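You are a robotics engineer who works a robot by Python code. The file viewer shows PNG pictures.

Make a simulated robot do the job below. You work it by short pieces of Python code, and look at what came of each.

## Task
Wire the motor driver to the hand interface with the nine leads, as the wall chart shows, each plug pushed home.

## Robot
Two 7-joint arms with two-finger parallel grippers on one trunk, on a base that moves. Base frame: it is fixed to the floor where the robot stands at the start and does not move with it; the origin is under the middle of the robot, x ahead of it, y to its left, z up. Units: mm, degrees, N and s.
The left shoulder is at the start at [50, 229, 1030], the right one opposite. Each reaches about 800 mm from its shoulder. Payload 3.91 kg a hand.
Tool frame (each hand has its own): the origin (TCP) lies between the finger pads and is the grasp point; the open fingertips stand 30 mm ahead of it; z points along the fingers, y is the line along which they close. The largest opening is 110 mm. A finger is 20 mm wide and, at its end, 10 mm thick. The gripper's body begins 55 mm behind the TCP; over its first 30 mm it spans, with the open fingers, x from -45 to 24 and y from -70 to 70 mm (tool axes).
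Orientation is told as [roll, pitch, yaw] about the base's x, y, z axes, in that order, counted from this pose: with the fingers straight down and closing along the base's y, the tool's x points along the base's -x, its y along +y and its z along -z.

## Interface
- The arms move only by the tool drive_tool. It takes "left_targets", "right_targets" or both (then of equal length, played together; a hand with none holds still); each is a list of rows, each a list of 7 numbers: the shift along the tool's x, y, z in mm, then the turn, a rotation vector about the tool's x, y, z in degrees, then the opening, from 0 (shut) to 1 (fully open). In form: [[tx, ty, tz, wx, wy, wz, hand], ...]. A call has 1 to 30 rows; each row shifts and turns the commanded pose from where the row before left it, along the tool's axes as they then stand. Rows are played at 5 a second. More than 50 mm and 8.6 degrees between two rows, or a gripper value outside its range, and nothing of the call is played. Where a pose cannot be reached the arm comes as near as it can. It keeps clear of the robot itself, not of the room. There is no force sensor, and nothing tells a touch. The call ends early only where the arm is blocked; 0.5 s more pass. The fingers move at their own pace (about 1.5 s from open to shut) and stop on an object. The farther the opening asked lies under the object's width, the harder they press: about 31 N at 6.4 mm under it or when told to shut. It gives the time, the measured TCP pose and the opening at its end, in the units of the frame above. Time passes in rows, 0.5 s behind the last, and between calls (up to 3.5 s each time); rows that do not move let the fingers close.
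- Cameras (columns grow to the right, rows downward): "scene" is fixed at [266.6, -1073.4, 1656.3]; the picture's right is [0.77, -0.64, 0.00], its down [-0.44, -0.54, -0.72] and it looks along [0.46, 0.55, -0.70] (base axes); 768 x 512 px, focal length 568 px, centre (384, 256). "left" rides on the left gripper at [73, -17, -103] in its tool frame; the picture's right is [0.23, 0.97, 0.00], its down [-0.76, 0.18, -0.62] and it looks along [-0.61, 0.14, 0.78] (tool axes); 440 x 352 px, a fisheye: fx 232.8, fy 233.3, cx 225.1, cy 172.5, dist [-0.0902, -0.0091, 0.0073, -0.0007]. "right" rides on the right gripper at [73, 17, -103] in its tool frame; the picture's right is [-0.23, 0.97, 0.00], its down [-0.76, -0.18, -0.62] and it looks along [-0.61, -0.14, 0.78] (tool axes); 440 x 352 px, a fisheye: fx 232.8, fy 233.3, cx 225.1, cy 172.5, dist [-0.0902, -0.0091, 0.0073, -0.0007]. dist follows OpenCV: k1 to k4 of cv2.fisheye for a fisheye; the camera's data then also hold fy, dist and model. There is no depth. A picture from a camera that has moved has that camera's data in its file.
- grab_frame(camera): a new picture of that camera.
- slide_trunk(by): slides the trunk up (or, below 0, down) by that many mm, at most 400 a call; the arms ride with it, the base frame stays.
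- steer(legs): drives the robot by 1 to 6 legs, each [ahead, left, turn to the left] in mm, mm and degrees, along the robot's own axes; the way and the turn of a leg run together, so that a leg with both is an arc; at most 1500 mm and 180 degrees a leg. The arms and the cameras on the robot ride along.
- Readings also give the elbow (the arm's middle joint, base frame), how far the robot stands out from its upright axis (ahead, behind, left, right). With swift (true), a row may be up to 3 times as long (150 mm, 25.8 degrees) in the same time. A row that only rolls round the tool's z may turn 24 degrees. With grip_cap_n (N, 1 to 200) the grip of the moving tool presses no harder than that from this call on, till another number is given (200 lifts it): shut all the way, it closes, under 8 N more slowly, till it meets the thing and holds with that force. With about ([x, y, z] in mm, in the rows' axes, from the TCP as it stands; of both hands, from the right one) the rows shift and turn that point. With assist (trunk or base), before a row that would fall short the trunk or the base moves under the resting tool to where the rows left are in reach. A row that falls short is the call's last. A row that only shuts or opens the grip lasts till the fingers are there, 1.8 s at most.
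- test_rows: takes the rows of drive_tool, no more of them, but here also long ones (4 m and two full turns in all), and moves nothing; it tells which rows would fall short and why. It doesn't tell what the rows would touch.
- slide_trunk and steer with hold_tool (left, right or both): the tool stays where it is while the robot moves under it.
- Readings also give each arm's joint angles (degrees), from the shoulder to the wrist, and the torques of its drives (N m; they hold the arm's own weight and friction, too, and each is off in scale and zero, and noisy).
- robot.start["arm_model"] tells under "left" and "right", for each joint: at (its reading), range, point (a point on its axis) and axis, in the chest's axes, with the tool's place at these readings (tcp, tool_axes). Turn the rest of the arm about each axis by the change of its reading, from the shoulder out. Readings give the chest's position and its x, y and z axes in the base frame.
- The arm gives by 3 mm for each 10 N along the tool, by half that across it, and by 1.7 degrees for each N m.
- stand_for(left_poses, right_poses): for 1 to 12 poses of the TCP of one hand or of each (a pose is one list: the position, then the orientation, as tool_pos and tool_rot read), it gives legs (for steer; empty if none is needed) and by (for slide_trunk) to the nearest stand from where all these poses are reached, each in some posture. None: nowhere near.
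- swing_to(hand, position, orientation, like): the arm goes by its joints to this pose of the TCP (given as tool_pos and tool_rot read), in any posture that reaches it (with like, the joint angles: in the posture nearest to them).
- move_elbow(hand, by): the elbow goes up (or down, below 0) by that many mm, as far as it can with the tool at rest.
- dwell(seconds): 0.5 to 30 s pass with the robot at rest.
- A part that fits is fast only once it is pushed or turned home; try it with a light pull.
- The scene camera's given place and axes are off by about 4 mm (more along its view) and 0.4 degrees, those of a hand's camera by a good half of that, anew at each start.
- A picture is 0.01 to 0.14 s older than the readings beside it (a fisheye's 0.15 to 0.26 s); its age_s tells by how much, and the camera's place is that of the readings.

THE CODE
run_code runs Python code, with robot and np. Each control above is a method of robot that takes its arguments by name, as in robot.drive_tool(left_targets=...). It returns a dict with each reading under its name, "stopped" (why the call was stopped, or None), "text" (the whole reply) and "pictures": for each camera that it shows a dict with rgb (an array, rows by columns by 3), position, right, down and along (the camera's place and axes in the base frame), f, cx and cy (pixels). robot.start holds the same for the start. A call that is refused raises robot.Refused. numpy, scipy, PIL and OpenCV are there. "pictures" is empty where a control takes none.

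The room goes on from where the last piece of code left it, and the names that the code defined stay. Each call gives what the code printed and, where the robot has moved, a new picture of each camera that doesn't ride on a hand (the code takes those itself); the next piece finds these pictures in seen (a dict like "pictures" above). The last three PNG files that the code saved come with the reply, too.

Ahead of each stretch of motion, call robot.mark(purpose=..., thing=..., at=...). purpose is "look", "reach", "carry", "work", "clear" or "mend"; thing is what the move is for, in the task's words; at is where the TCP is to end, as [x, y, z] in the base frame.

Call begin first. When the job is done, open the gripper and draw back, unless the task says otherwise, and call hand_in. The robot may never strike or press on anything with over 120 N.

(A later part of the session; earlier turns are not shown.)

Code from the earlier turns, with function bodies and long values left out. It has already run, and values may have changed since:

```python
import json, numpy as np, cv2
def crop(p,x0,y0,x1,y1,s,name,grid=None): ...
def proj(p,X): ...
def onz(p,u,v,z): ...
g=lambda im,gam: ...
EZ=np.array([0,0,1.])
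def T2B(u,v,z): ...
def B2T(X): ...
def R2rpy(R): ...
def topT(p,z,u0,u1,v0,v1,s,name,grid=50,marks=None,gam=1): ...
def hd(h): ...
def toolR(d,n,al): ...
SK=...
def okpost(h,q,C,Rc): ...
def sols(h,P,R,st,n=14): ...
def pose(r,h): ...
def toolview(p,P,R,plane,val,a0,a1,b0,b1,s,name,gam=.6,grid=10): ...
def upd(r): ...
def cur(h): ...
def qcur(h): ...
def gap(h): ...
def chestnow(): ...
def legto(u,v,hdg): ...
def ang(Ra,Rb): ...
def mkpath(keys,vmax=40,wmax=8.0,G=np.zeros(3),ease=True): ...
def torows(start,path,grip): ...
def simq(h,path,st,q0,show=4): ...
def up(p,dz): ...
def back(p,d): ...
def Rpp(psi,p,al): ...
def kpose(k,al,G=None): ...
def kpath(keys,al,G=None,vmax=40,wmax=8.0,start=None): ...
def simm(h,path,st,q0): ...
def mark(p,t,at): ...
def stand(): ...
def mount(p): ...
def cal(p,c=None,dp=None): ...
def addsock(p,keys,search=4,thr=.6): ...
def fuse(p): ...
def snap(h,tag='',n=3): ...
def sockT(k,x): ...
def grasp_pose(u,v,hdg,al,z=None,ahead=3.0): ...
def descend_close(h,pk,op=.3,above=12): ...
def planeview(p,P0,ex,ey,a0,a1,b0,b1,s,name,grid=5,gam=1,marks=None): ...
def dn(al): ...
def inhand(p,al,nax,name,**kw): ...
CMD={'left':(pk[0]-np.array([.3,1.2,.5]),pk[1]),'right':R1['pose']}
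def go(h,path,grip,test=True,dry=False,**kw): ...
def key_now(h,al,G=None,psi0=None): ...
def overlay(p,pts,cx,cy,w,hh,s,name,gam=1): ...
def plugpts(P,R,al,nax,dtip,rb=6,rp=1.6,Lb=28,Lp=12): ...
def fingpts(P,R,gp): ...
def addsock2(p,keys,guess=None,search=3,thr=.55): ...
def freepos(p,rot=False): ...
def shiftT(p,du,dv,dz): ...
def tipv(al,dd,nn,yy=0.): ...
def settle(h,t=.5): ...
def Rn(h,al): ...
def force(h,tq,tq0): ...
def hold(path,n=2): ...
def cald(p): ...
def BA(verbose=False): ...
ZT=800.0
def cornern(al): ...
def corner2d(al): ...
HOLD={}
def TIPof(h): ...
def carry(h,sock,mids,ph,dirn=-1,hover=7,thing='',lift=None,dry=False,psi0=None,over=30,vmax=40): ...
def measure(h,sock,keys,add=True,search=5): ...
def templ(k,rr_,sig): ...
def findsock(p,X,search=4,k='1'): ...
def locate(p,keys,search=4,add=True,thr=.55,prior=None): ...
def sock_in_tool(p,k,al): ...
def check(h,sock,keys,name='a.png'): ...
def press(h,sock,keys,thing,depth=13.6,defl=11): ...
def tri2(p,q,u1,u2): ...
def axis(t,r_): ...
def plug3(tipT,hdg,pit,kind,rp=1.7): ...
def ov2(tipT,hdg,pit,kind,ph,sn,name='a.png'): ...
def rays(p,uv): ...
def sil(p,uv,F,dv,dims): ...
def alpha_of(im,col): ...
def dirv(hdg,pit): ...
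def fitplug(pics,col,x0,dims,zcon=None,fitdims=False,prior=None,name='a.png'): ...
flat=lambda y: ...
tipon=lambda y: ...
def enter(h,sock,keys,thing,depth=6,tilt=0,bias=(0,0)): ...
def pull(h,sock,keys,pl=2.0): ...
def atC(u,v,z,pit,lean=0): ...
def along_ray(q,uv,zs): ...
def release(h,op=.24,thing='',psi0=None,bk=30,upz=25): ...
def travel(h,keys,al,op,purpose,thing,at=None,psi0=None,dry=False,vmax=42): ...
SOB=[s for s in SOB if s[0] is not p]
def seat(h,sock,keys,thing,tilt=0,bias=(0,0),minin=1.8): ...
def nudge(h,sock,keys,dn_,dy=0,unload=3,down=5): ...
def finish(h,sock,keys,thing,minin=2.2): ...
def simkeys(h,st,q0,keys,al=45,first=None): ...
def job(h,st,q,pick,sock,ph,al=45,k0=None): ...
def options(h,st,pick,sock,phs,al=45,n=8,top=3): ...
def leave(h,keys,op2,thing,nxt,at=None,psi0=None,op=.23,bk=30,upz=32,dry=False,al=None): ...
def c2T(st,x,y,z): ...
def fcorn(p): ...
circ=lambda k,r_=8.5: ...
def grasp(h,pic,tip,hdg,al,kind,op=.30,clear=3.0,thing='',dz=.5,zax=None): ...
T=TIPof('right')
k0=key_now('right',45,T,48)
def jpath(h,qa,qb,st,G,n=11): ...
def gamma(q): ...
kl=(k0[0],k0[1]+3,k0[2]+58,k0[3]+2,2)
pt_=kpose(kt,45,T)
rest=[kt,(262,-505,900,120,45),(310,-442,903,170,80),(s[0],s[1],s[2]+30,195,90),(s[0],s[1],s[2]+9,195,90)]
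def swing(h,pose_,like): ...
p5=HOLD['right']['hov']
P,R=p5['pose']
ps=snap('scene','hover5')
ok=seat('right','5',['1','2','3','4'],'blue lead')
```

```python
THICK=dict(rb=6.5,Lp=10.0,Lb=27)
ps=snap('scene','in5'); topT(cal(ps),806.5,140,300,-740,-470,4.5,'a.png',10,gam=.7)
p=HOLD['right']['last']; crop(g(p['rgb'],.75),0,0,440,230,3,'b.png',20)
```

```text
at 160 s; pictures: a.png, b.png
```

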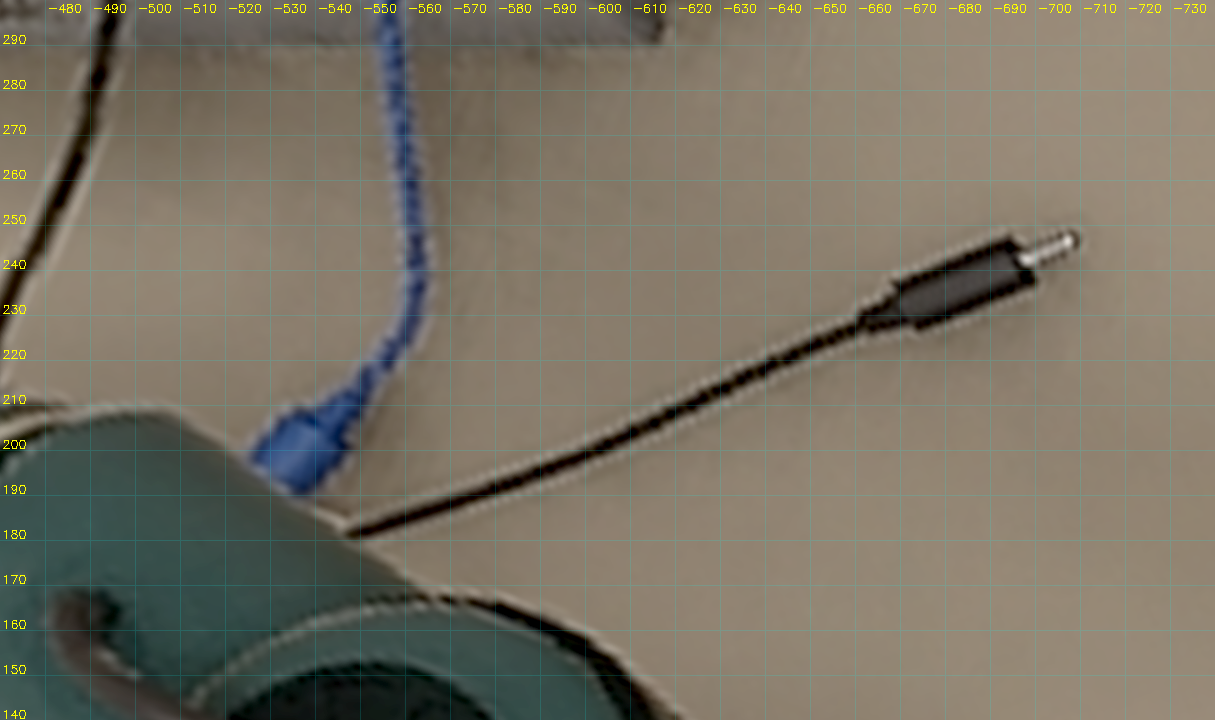

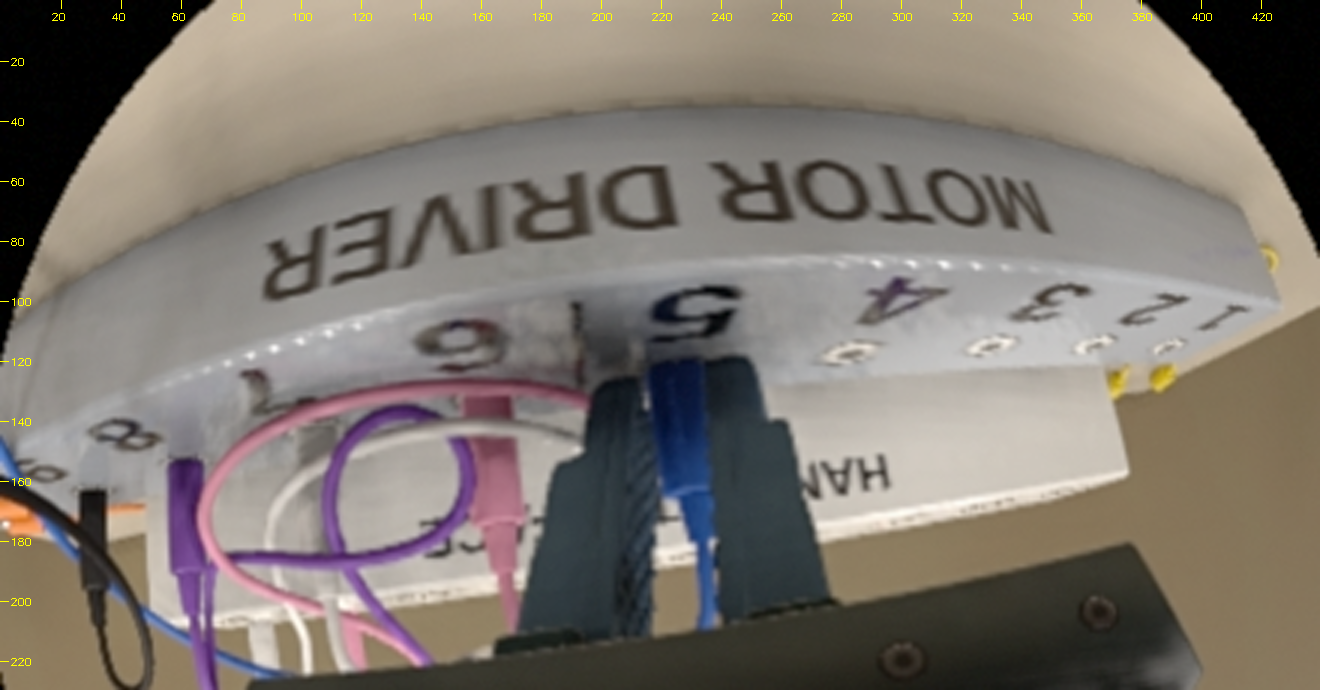

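```python
st=stand()
options('right',st,(196,-532,133),'C',[10,20])
ks=[(250,-470,955,168,50),(200,-534,895,135,5),(196,-532,853,133,0)]
leave('right',ks,.30,'blue lead','blue lead',psi0=195,op=.25,dry=True)
for s_ in [st,(-288,-470,60,1127),(-288,-480,35,1127)]: options('right',s_,(237,-684,-68),'G',[10,25,40])
```

```text
right (np.float64(-325.13748653912035), np.float64(-392.2896058360753), np.float64(14.7), np.float64(1128.0)) (196, -532, 133) C
    25 ph 10 turn 57 [  70.   49.  -88.   62.  -52.   87. -112.] [  87.   11. -105.   45. -119.   45. -122.]
    25 ph 20 turn 67 [  70.   49.  -88.   62.  -52.   87. -112.] [  86.   15. -103.   47. -113.   39. -136.]
    20 ph 10 turn 57 [ 61.  47. -70.  62. 117. -93.  71.] [ 79.  12. -84.  45.  46. -52.  51.]
[ 340. -417.  857.  195.   90.] {'m': 20, 'e': np.float64(0.0), 'ok': True, 'jump': 11, 'q': array([  77.,   51.,  -90.,   67.,  -50.,   89., -108.])}
test ok 16
right (np.float64(-325.13748653912035), np.float64(-392.2896058360753), np.float64(14.7), np.float64(1128.0)) (237, -684, -68) G
    15 ph 10 turn -102 [  76.   53. -101.   96.   44.  -99.  -47.] [ 72.  39. -75.  67.  47. -51.  43.]
    15 ph 25 turn -87 [  76.   53. -101.   96.   44.  -99.  -47.] [ 71.  41. -72.  64.  64. -44.  15.]
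    15 ph 40 turn -72 [  76.   53. -101.   96.   44.  -99.  -47.] [ 69.  40. -65.  55.  83. -46. -18.]
right (-288, -470, 60, 1127) (237, -684, -68) G
    10 ph 25 turn -87 [ 14. 111. -73. 130.  53. -77.  -8.] [ 65. 114. -92. 109.  48. -30.  62.]
    9 ph 10 turn -102 [ 14. 111. -73. 130.  53. -77.  -8.] [ 61. 110. -87. 112.  39. -46.  84.]
    9 ph 40 turn -72 [ 14. 111. -73. 130.  53. -77.  -8.] [ 67. 116. -94. 103.  82. -19.  16.]
right (-288, -480, 35, 1127) (237, -684, -68) G
    6 ph 10 turn -102 [  68.   73.  -98.  117.   49. -108.  -27.] [ 66.  66. -74.  96.  39. -61.  67.]
    6 ph 25 turn -87 [  68.   73.  -98.  117.   49. -108.  -27.] [ 64.  71. -73.  95.  49. -48.  48.]
    6 ph 40 turn -72 [  68.   73.  -98.  117.   49. -108.  -27.] [ 63.  73. -72.  90.  69. -38.  19.]
at 160 s; pictures: scene
```

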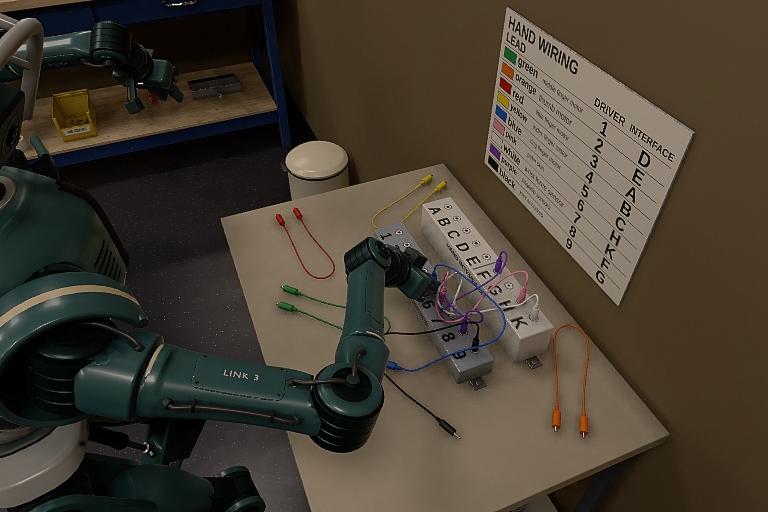

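```python
r=leave('right',ks,.30,'blue lead','blue lead',at=T2B(196,-532,820),psi0=195,op=.25)
pb1=snap('right','pre b1'); topT(cal(pb1),806.5,160,230,-570,-495,12,'a.png',5); crop(pb1,0,0,440,260,3,'b.png',20)
ps=snap('scene','pre b1'); crop(g(ps['rgb'],.7),340,230,560,450,5,'c.png',20)
```

```text
t=162.5 rows=9 errT=[ 0.2 -1.4  1.3] ang=0.14 gap=27.8 q=[  84.   40.  -74.   90. -103.   99. -108.] tq=[11.61, 1.26, 4.36, 0.85, -0.23, -0.18, 0.0]
t=164.8 rows=11 errT=[ 1.5 -0.4 -1. ] ang=0.22 gap=35.1 q=[  63.   50.  -67.   67.  -62.   96. -103.] tq=[11.22, 4.55, 3.84, 1.28, 0.64, 0.1, 0.04]
at 165 s; pictures: scene, a.png, b.png, c.png
```

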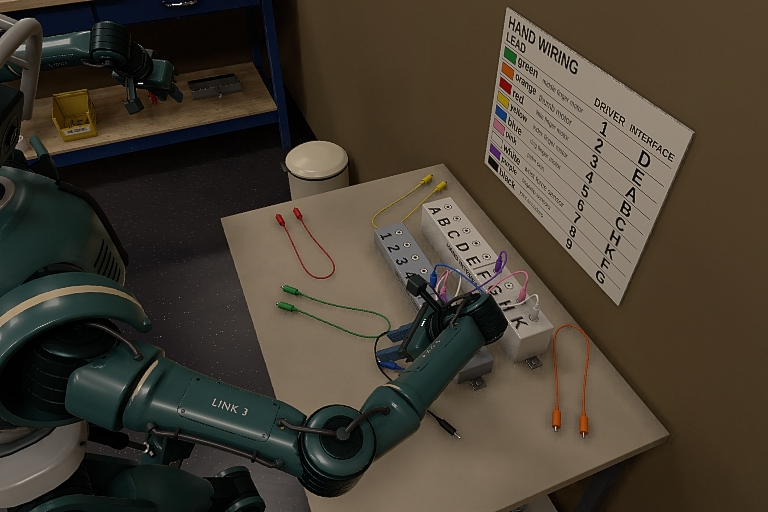

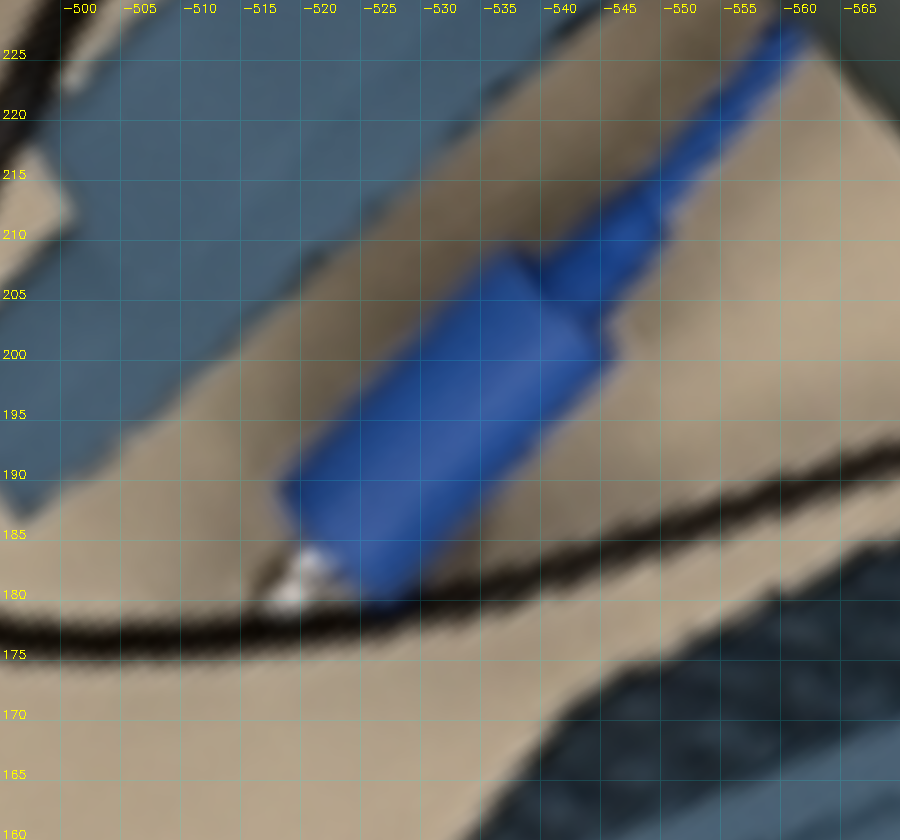

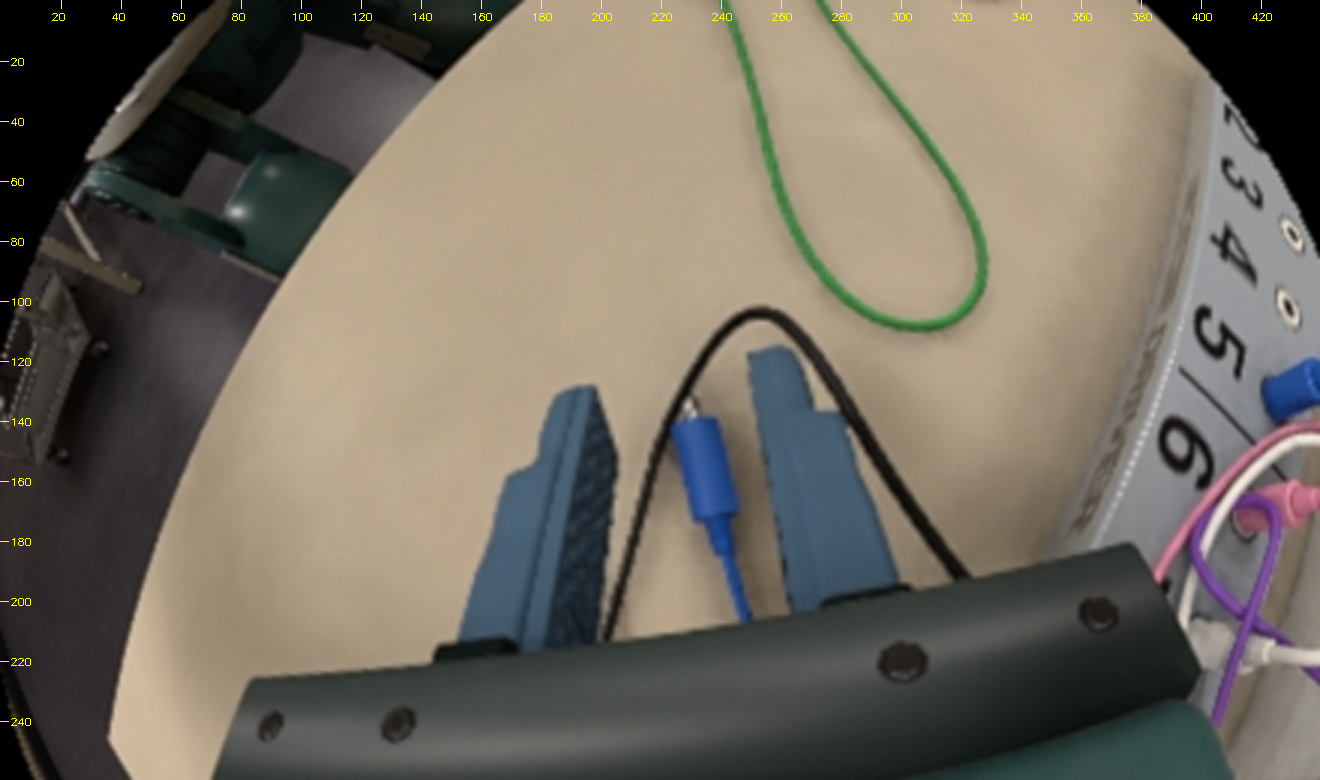

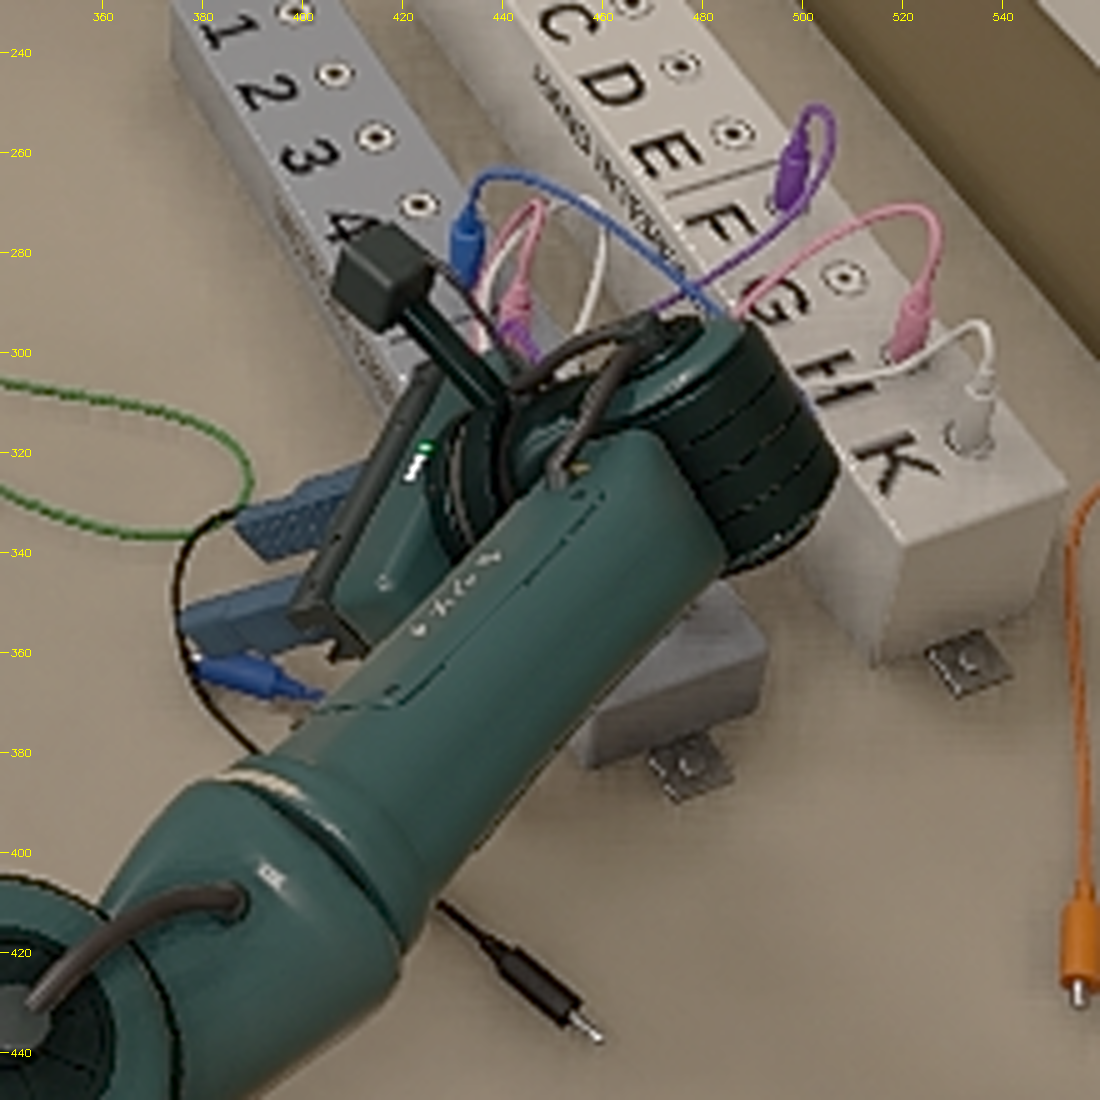

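```python
from scipy.interpolate import splprep,splev
def dense(pts,n=300):
    pts=np.array(pts,float); tck,u_=splprep(pts.T,s=0,k=min(3,len(pts)-1)); return np.array(splev(np.linspace(0,1,n),tck)).T
def curve3(p,q,pp,qq,n=12):
    qd=dense(qq); out=[]; P_=cald(p); Q_=cal(q)
    for uv in dense(pp,n):
        zs=np.arange(800,930,.5); X=np.array([onz(P_,*uv,z) for z in zs]); U=proj(Q_,X)
        D=np.linalg.norm(U[:,None]-qd[None],axis=2).min(1); i=D.argmin(); out.append(np.r_[B2T(X[i]),D[i]])
    return np.array(out)
sc_pts=[(340+x/5-.5,230+y/5-.5) for x,y in [(232,513),(200,528),(183,565),(179,615),(188,660),(212,705),(255,750)]]
h_pts=[(x/3-.5,y/3-.5) for x,y in [(612,630),(632,545),(660,455),(685,392),(722,335),(760,313)]]
print(curve3(pb1,ps,h_pts,sc_pts).round(1))
crop(g(ps['rgb'],.6),368,345,412,385,22,'a.png',5); crop(g(pb1['rgb'],.7),205,120,260,185,16,'b.png',5)
```

```text
[[ 199.9 -582.2  819.5   11.1]
 [ 195.3 -575.1  812.5    7. ]
 [ 190.8 -567.2  806.     2.8]
 [ 186.9 -558.6  801.5    0.1]
 [ 183.9 -549.5  801.     0.1]
 [ 181.6 -540.3  802.     0.1]
 [ 179.8 -531.2  804.     0. ]
 [ 178.8 -522.2  808.     0.1]
 [ 179.3 -513.9  815.     0. ]
 [ 181.4 -506.4  824.     0. ]
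 [ 196.3 -511.   871.5    0.1]
 [ 191.  -494.2  838.     0. ]]
at 165 s; pictures: a.png, b.png
```

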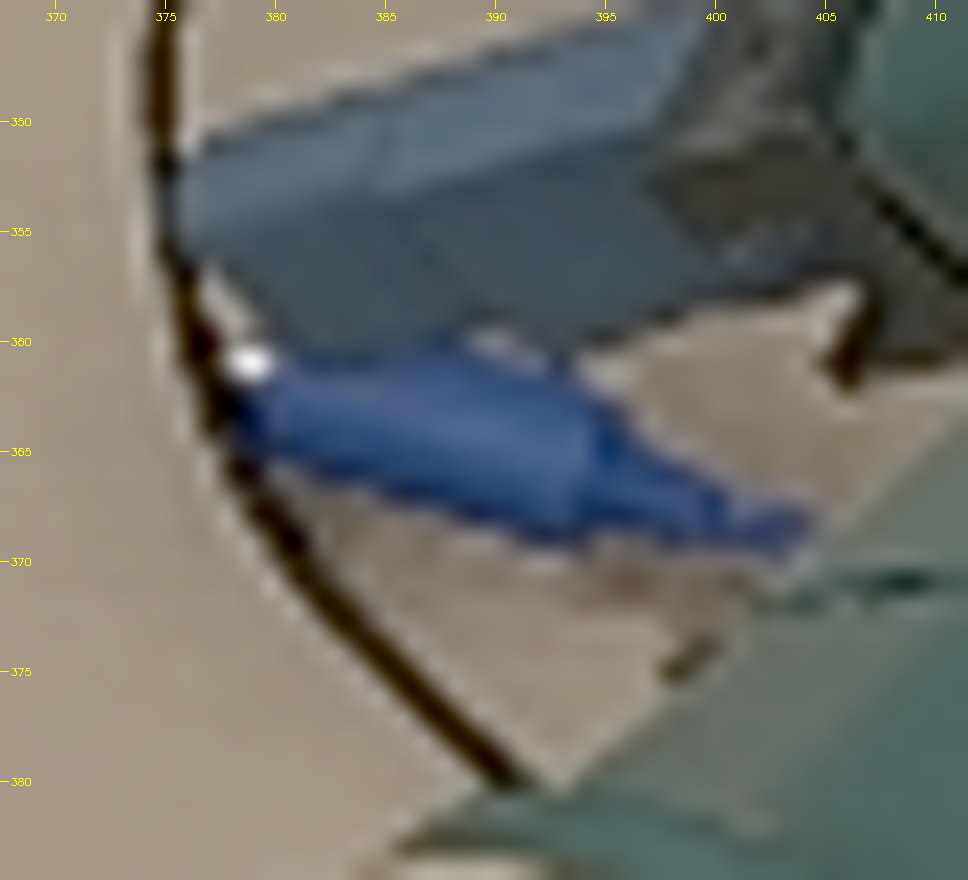

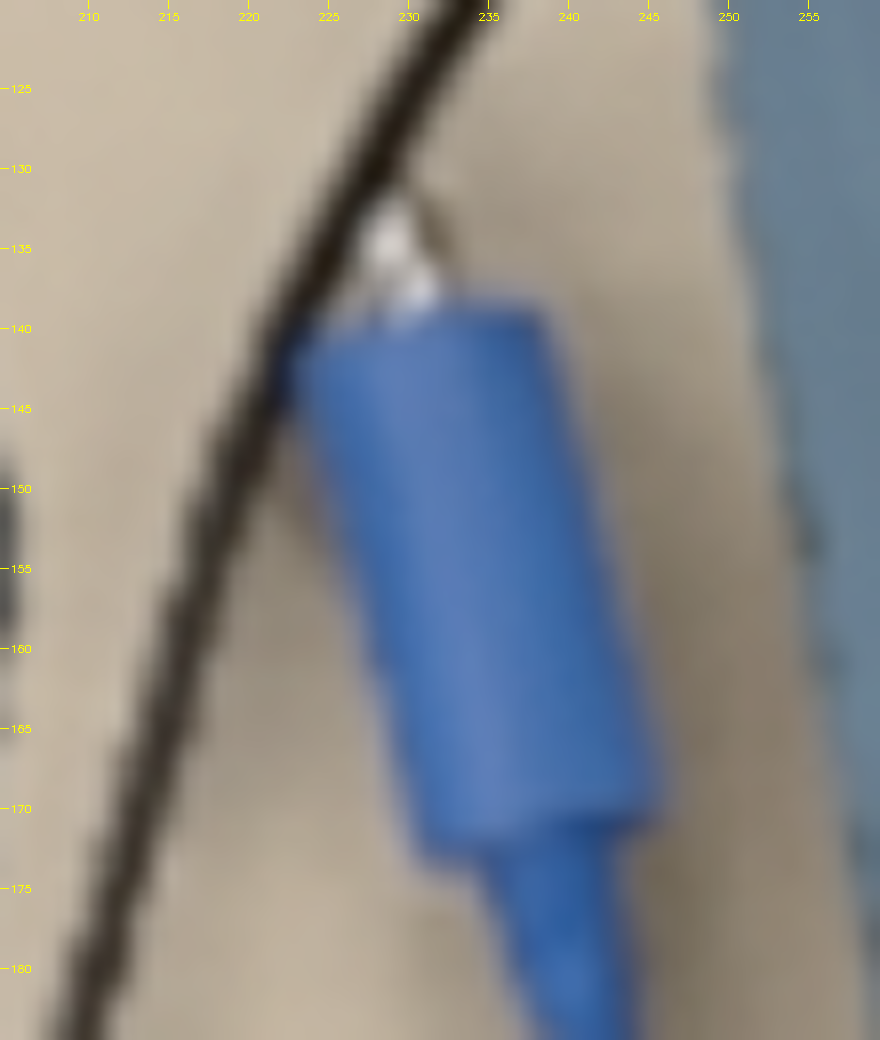

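```python
def grasp(h,pic,tip,hdg,al,kind,op=.30,clear=2.5,thing='',dz=.5,bk=0):
    dt=corner2d(al)+clear+kind['Lp']; nax=cornern(al)-kind['rb']
    R=toolR(hd(hdg),-EZ,al); P=T2B(tip[0],tip[1],ZT+kind['rb']-.4+dz)-R@tipv(al,dt,nax)
    off=pic['pose'][0]+pic.get('dp',np.zeros(6))[:3]-CMD[h][0]
    Roff=pic['pose'][1]@CMD[h][1].T
    pk=(P-off,Roff.T@R)
    mark('reach',thing,P)
    if bk:
        pb=(pk[0]-bk*hd(hdg),pk[1]); path=mkpath([CMD[h],up(pb,18)],vmax=16,wmax=5)+[up(pb,7),up((pk[0]-.85*bk*hd(hdg),pk[1]),1.2),up((pk[0]-.4*bk*hd(hdg),pk[1]),.3),pk]
    else: path=mkpath([CMD[h],up(pk,14),pk],vmax=22,wmax=5)
    n_=len(path)
    r=go(h,path+[pk,pk,pk],[op]*(n_+1)+[0,0])
    if r is None: return None
    p=snap(h,'grip'); P,R=p['pose']; cz=(P+R@np.array([-10,0,30]))[2]
    HOLD[h]=dict(al=al,kind=kind,d=dt,n=nax+np.clip(cz-ZT-.3,-.6,3),y=0.,pic=p); print('corner z',cz.round(2),'chest',r['chest axes'][2],'n',HOLD[h]['n'],'d',dt)
    inhand(p,al,HOLD[h]['n'],'a.png'); crop(p,120,60,340,230,5,'b.png',20); return r
r=grasp('right',pb1,(177.6,-515.9),136,45,THICK,op=.18,thing='blue lead',bk=16)
```

```text
t=167.5 rows=11 errT=[-0.6  0.3 -0.9] ang=0.10 gap=12.6 q=[  61.   46.  -68.   60.  -65.   96. -111.] tq=[11.02, 4.62, 3.62, 1.28, 0.64, 0.35, -0.02]
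corner z 799.77 chest [0.0, 0.0, 1.0] n 21.255279219917448 d 40.7842712474619
at 168 s; pictures: scene, a.png, b.png
```

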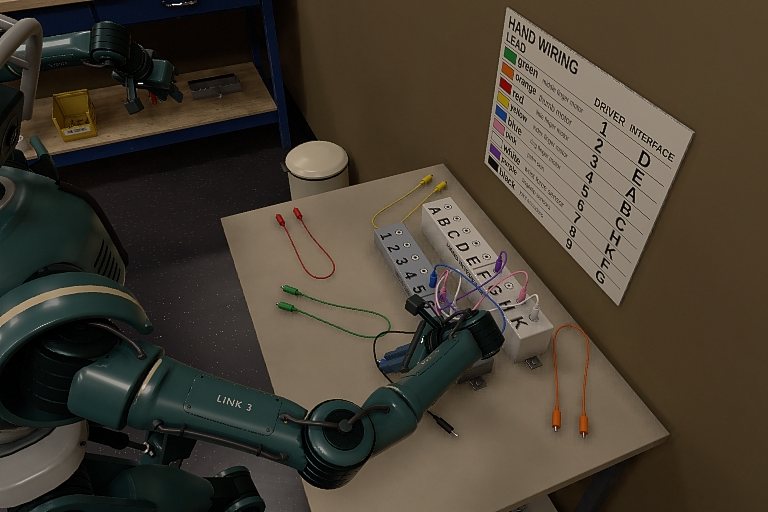

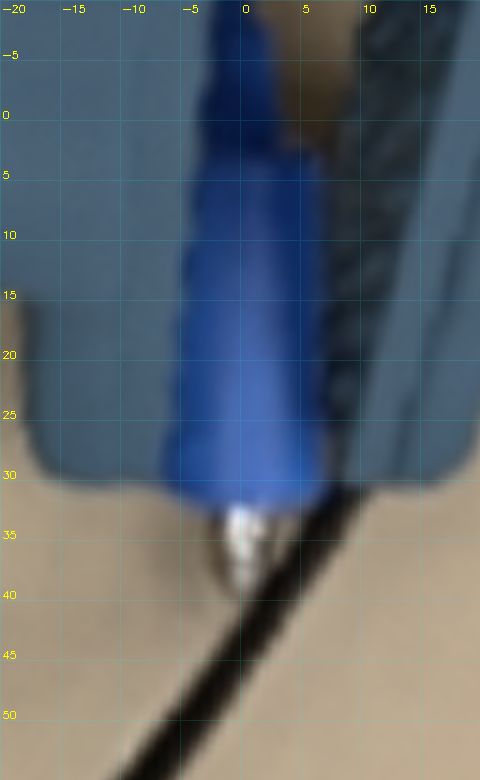

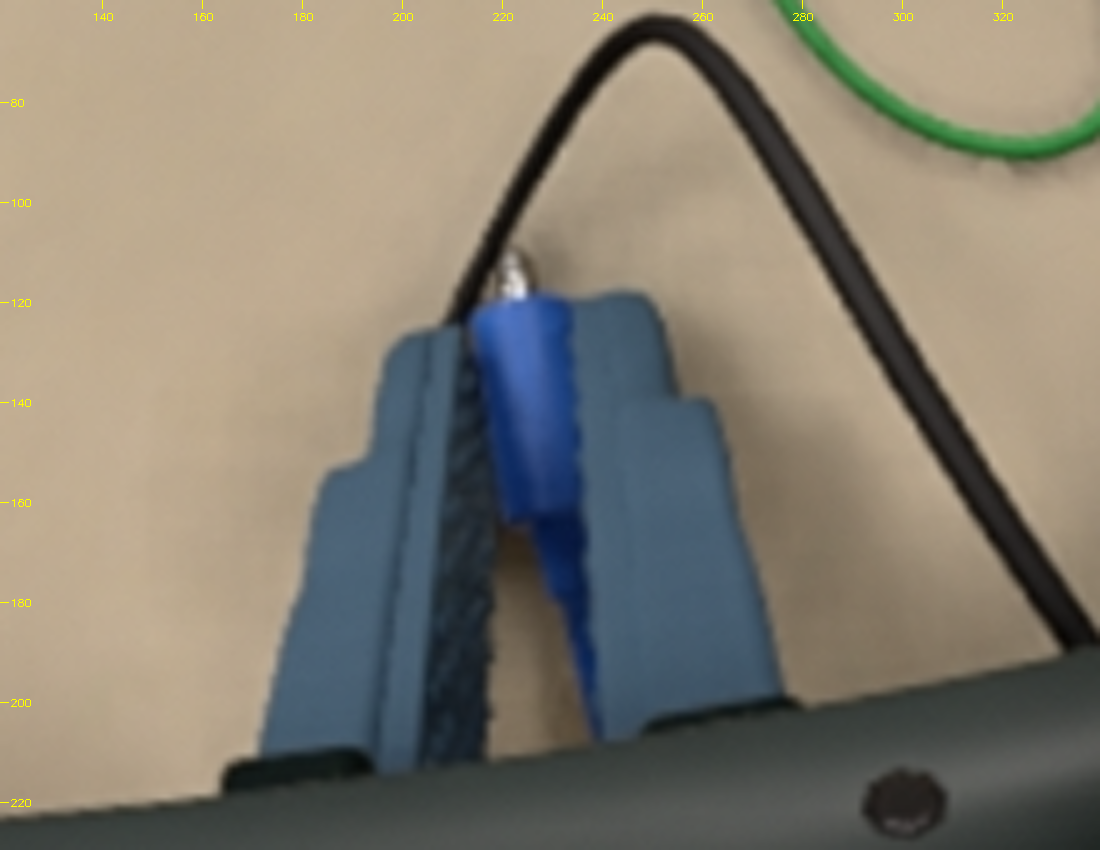

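```python
HOLD['right'].update(d=39.9,n=20.8,y=-.1)
mids=[(215,-535,915,142,22),(295,-470,985,165,60),(405,-372,970,190,85)]
carry('right','C',mids,15,dirn=1,hover=4.5,psi0=136,lift=(9,-9,32),thing='blue lead',dry=True)
r=carry('right','C',mids,15,dirn=1,hover=4.5,psi0=136,lift=(9,-9,32),thing='blue lead')
if r:
    p=measure('right','C',['A','B','C','D','E'],search=3)
    ps=snap('scene','hoverC'); crop(g(ps['rgb'],.7),340,200,580,450,4,'c.png',20)
```

```text
{'m': 18, 'e': np.float64(0.0), 'ok': True, 'jump': 9, 'q': array([  88.,   13., -104.,   46., -115.,   43., -131.])}
test ok 18
t=171.6 rows=20 errT=[0.5 0.8 0.1] ang=0.15 gap=12.6 q=[  81.   14.  -86.   46. -127.   49. -135.] tq=[14.87, -0.22, 3.21, 0.52, -0.29, -0.64, 0.0]
A:0.78 B:0.85 C:0.82 D:0.86 E:0.85 dpT [0.7  0.01 0.55] maxres px 0.12
tip-socket [0.8  0.46 5.75]
at 172 s; pictures: scene, a.png, b.png, c.png
```

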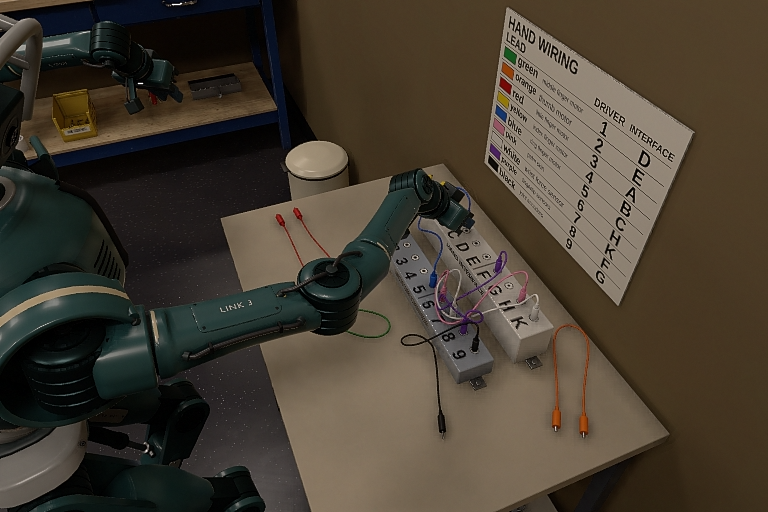

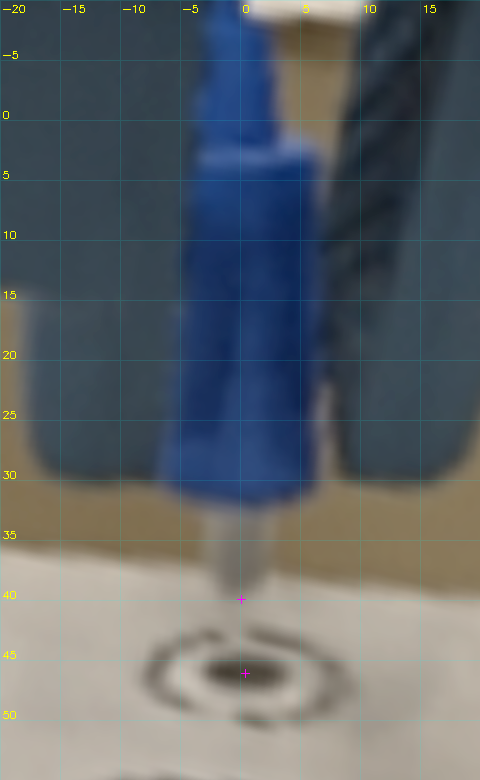

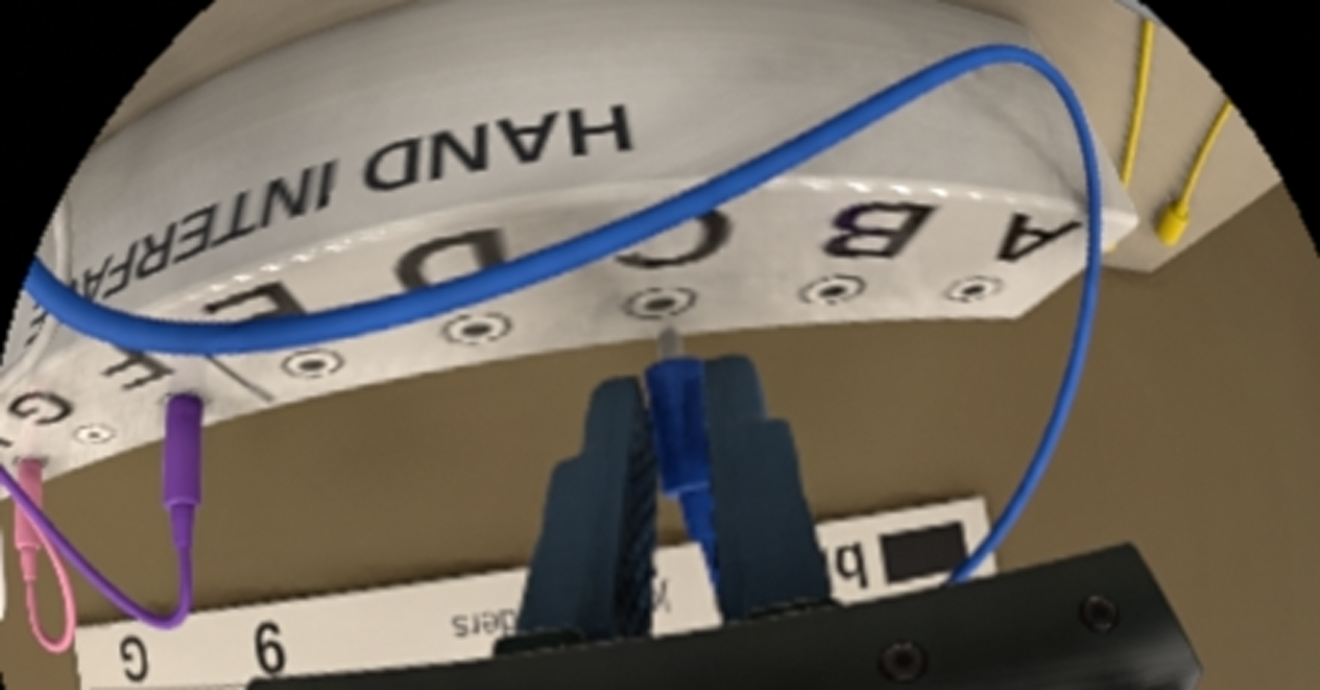

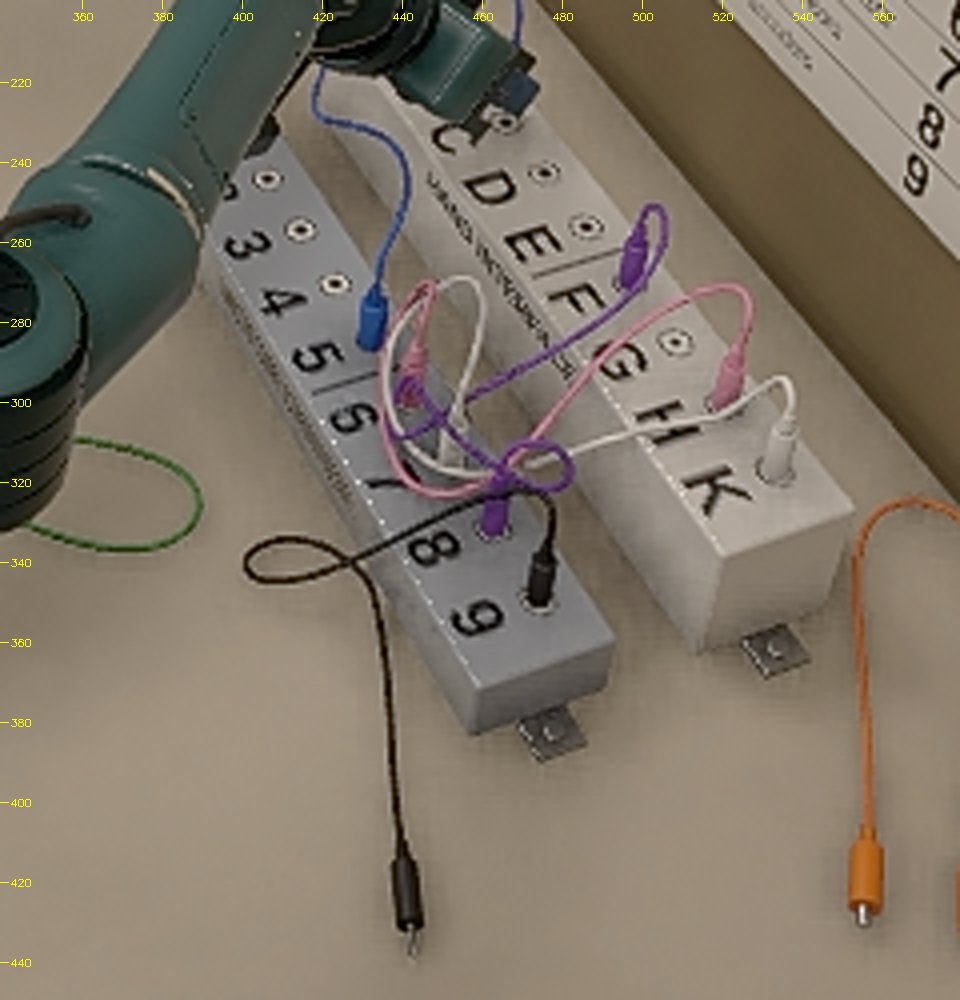

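```python
HOLD['right'].update(d=39.7,y=.25)
ok=seat('right','C',['A','B','D','E'],'blue lead'); print(ok)
```

```text
t=172.9 rows=6 errT=[-0.   0.5  3.3] ang=0.54 gap=12.6 q=[  80.   14.  -86.   47. -129.   48. -134.] tq=[11.47, -0.82, 2.37, 1.24, 0.36, -0.03, 0.05]
A:0.72 B:0.76 D:0.64 E:0.51 dpT [ 0.38 -0.13 -0.58] maxres px 0.19
tip-socket [-0.03  0.01 -3.27] deflT [-0.4 -0.   1.6] F [ 3.6 -0.8  3.2] chest [-6.  0.] sock(d,n,y) [36.43 20.86  0.23]
t=174.2 rows=6 errT=[ 0.1 -0.2 11. ] ang=1.11 gap=12.6 q=[  79.   14.  -87.   46. -130.   47. -133.] tq=[5.04, -0.95, 0.35, 0.37, 1.09, 0.64, 0.0]
A:0.65 B:0.64 D:0.30 E:0.27 dpT [ 0.37  0.64 -0.24] maxres px 0.06
tip-socket [-0.03  0.09 -9.9 ] deflT [-0.6 -0.1 10.7] F [ 0.5 -1.3 13.3] chest [-26.   3.] sock(d,n,y) [29.8  20.99  0.17]
t=175.1 rows=4 errT=[ 0.6  0.1 -1.3] ang=0.23 gap=12.6 q=[  80.   14.  -87.   46. -128.   48. -134.] tq=[13.4, -1.92, 2.93, 1.47, 0.13, -0.8, 0.06]
A:0.72 B:0.70 D:0.60 E:0.27 dpT [0.3  0.39 0.37] maxres px 0.11
tip-socket [-0.2   0.04 -9.96] deflT [-0.2  0.1 -1.7] F [-0.1 -2.3  2.1] chest [-3. -2.] sock(d,n,y) [29.74 21.01  0.16]
moved out by -0.06
True
at 175 s; pictures: scene, a.png, b.png
```

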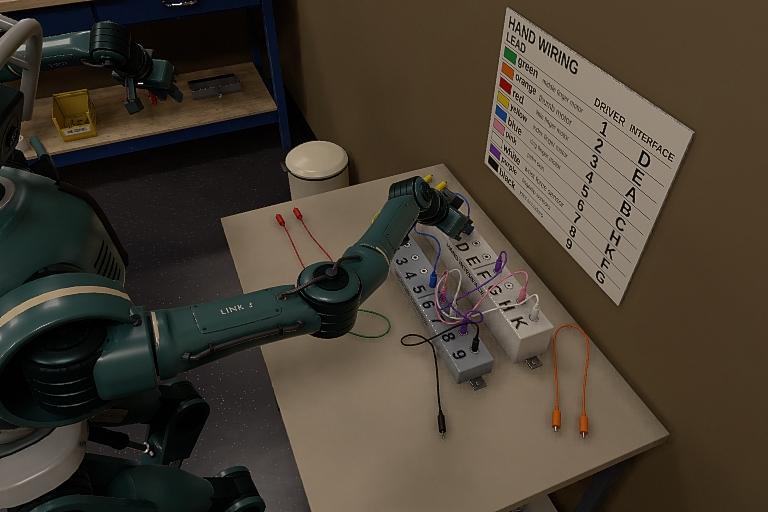

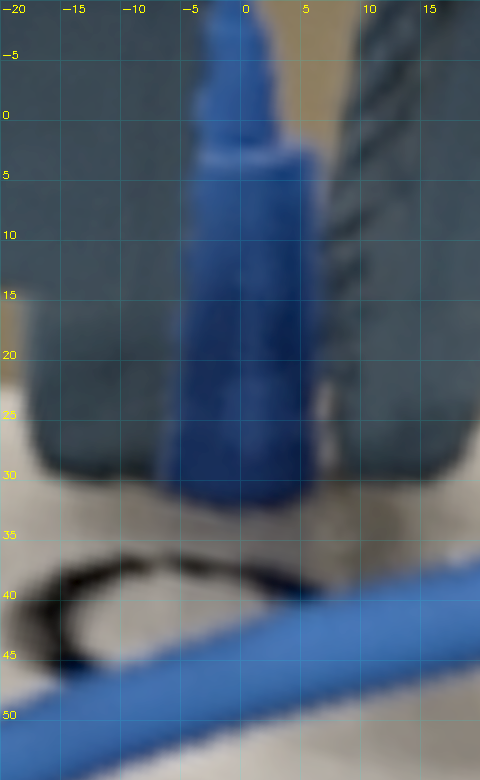

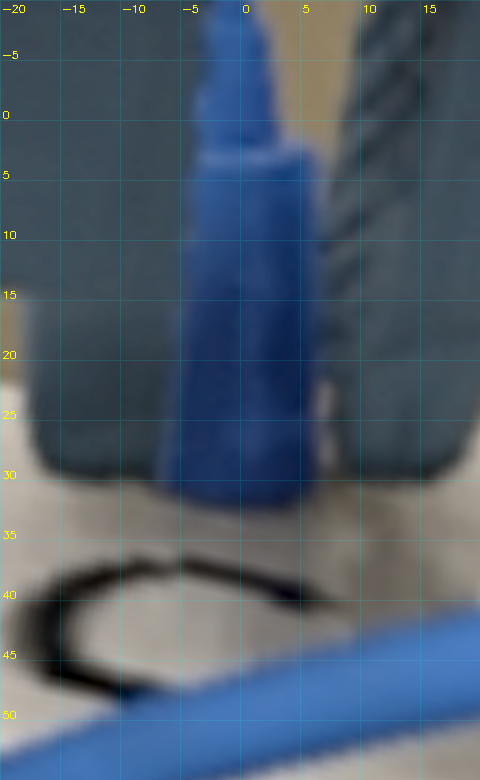

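```python
for s_ in [(-290,-250,40,1127),(-290,-230,35,1080),(-290,-250,45,1070)]:
    for pick,sock in [((517,-95,30),'B'),((497,-58,27),'4'),((163,-60,92),'A'),((120,-65,92),'3'),((83,-285,135),'1'),((63,-328,135),'D')]:
        options('right',s_,pick,sock,[10,25,40],top=3)
```

```text
right (-290, -250, 40, 1127) (517, -95, 30) B
right (-290, -250, 40, 1127) (497, -58, 27) 4
    19 ph 40 turn -167 [  74.   36.  -92.   53.   50.  -38. -127.] [ 57. 106. -89. 117.  52. -16.  40.]
    18 ph 25 turn -182 [  74.   36.  -92.   53.   50.  -38. -127.] [ 57. 104. -89. 123.  27. -32.  75.]
    16 ph 40 turn 193 [  75.   36.  -94.   53. -129.   37.   53.] [  50.  106.  -84.  117. -132.   15. -135.]
right (-290, -250, 40, 1127) (163, -60, 92) A
    23 ph 25 turn 113 [  48.   59.  -71.  113. -117.   37.    1.] [  78.   76.  -92.   97. -131.   45. -124.]
    22 ph 10 turn 98 [  48.   59.  -71.  113. -117.   37.    1.] [  82.   71.  -96.   98. -139.   58. -104.]
    16 ph 40 turn 128 [  48.   59.  -71.  113. -117.   37.    1.] [  78.   79.  -92.   93. -111.   34. -154.]
right (-290, -250, 40, 1127) (120, -65, 92) 3
    14 ph 40 turn 128 [  19.   49.  -39.  121. -127.   54.   -4.] [  58.  101.  -87.  118. -137.   23. -130.]
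    12 ph 25 turn 113 [  19.   49.  -39.  121. -127.   54.   -4.] [  65.   97.  -93.  123. -152.   41. -105.]
    9 ph 10 turn 98 [  19.   49.  -39.  121. -127.   54.   -4.] [  66.   91.  -93.  125. -155.   59.  -90.]
right (-290, -250, 40, 1127) (83, -285, 135) 1
    12 ph 10 turn 55 [-33.  64.  14. 121. -75.  74. -82.] [ -53.  125.   16.  121. -151.   56.  -57.]
    12 ph 40 turn 85 [-33.  64.  14. 121. -75.  74. -82.] [ -42.  100.   13.  118. -149.   31. -107.]
    12 ph 10 turn 55 [ 48.  93. -84. 121. 127. -49.  84.] [ 62.  75. -84. 121.  26. -71.  91.]
right (-290, -250, 40, 1127) (63, -328, 135) D
    8 ph 10 turn 55 [  30.  101.  -74.  124.  -46.   45. -108.] [   6.   90.  -23.  102. -135.   46. -115.]
    8 ph 25 turn 70 [  30.  101.  -74.  124.  -46.   45. -108.] [  -6.  102.  -22.   99. -120.   22. -129.]
    8 ph 10 turn 55 [-42.  51.  28. 124. -80.  86. -86.] [ -19.   90.    3.  102. -135.   47. -115.]
right (-290, -230, 35, 1080) (517, -95, 30) B
right (-290, -230, 35, 1080) (497, -58, 27) 4
    12 ph 40 turn -167 [  79.   33.  -92.   54.   55.  -42. -133.] [ 61. 105. -82. 117.  75. -25.  17.]
    4 ph 40 turn -167 [ 71. -19.  75.  54. 133.  47. -35.] [116.   5. 124. 117. 120.  74.  44.]
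    3 ph 40 turn -167 [  81.   32.  -97.   54. -122.   40.   49.] [ -1. 119. -40. 117. -16.  -3. 125.]
right (-290, -230, 35, 1080) (163, -60, 92) A
    22 ph 25 turn 113 [  72.   59.  -92.  116. -108.   34.    2.] [  87.   72.  -94.   96. -123.   49. -132.]
    21 ph 10 turn 98 [  72.   59.  -92.  116. -108.   34.    2.] [  90.   67.  -98.   97. -133.   61. -111.]
    10 ph 40 turn 128 [  72.   59.  -92.  116. -108.   34.    2.] [  86.   74.  -92.   91. -104.   40. -161.]
right (-290, -230, 35, 1080) (120, -65, 92) 3
    16 ph 10 turn 98 [  66.   60.  -87.  124. -120.   38.   14.] [  77.   90.  -93.  126. -145.   62. -101.]
    16 ph 25 turn 113 [  66.   60.  -87.  124. -120.   38.   14.] [  73.   96.  -90.  124. -137.   45. -120.]
    14 ph 40 turn 128 [  66.   60.  -87.  124. -120.   38.   14.] [  66.   99.  -83.  118. -117.   31. -150.]
right (-290, -230, 35, 1080) (83, -285, 135) 1
    13 ph 10 turn 55 [ 70.  92. -95. 123. -54.  59. -90.] [  81.   73.  -96.  122. -145.   72.  -93.]
    13 ph 25 turn 70 [ 70.  92. -95. 123. -54.  59. -90.] [  75.   80.  -89.  122. -142.   56. -111.]
    13 ph 40 turn 85 [ 70.  92. -95. 123. -54.  59. -90.] [  73.   85.  -87.  118. -129.   42. -134.]
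right (-290, -230, 35, 1080) (63, -328, 135) D
    10 ph 10 turn 55 [ 51. 101. -82. 126. 130. -58.  81.] [ 62.  85. -68. 101.  52. -53.  54.]
    10 ph 25 turn 70 [ 51. 101. -82. 126. 130. -58.  81.] [ 59.  89. -66.  97.  69. -41.  28.]
    10 ph 40 turn 85 [ 51. 101. -82. 126. 130. -58.  81.] [ 57.  89. -64.  90.  95. -38.  -8.]
right (-290, -250, 45, 1070) (517, -95, 30) B
right (-290, -250, 45, 1070) (497, -58, 27) 4
    15 ph 40 turn -167 [  80.   48.  -93.   66.   51.  -45. -125.] [ 72. 120. -93. 122.  76. -25.  16.]
    14 ph 25 turn -182 [  80.   48.  -93.   66.   51.  -45. -125.] [ 71. 118. -92. 128.  46. -36.  56.]
    11 ph 10 turn -197 [  80.   48.  -93.   66.   51.  -45. -125.] [ 67. 112. -88. 132.  35. -52.  81.]
right (-290, -250, 45, 1070) (163, -60, 92) A
    5 ph 10 turn 98 [ -61.  121.   32.  123. -130.   13.   41.] [ -32.  117.    9.  104. -126.   45.  -91.]
    5 ph 25 turn 113 [ -61.  121.   32.  123. -130.   13.   41.] [ -23.  111.    2.  103. -121.   34. -114.]
    5 ph 40 turn 128 [ -61.  121.   32.  123. -130.   13.   41.] [ -16.  107.   -5.   98.  -97.   24. -152.]
right (-290, -250, 45, 1070) (120, -65, 92) 3
    12 ph 40 turn 128 [  15.   55.  -27.  130. -123.   60.    2.] [  58.  114.  -82.  124. -120.   24. -142.]
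    11 ph 25 turn 113 [  15.   55.  -27.  130. -123.   60.    2.] [  72.  110.  -91.  129. -138.   43. -116.]
    10 ph 10 turn 98 [  15.   55.  -27.  130. -123.   60.    2.] [  73.  104.  -91.  132. -145.   61.  -98.]
right (-290, -250, 45, 1070) (83, -285, 135) 1
    8 ph 25 turn 70 [ 68. 106. -96. 129. 128. -56.  88.] [ 63.  94. -79. 128.  38. -56.  74.]
    8 ph 40 turn 85 [ 68. 106. -96. 129. 128. -56.  88.] [ 62. 100. -78. 124.  49. -39.  52.]
    8 ph 10 turn 55 [-40.  52.  37. 129. -74.  89. -75.] [ -28.  111.    4.  128. -143.   61.  -73.]
right (-290, -250, 45, 1070) (63, -328, 135) D
    5 ph 10 turn 55 [ 64. 115. -97. 131. 130. -56.  79.] [ 33. 105. -50. 107.  55. -43.  66.]
    5 ph 25 turn 70 [ 64. 115. -97. 131. 130. -56.  79.] [ 43. 107. -61. 103.  73. -31.  36.]
    5 ph 40 turn 85 [ 64. 115. -97. 131. 130. -56.  79.] [ 58. 106. -72.  96. 103. -31.  -8.]
at 175 s; pictures: none, as the robot has not moved
```

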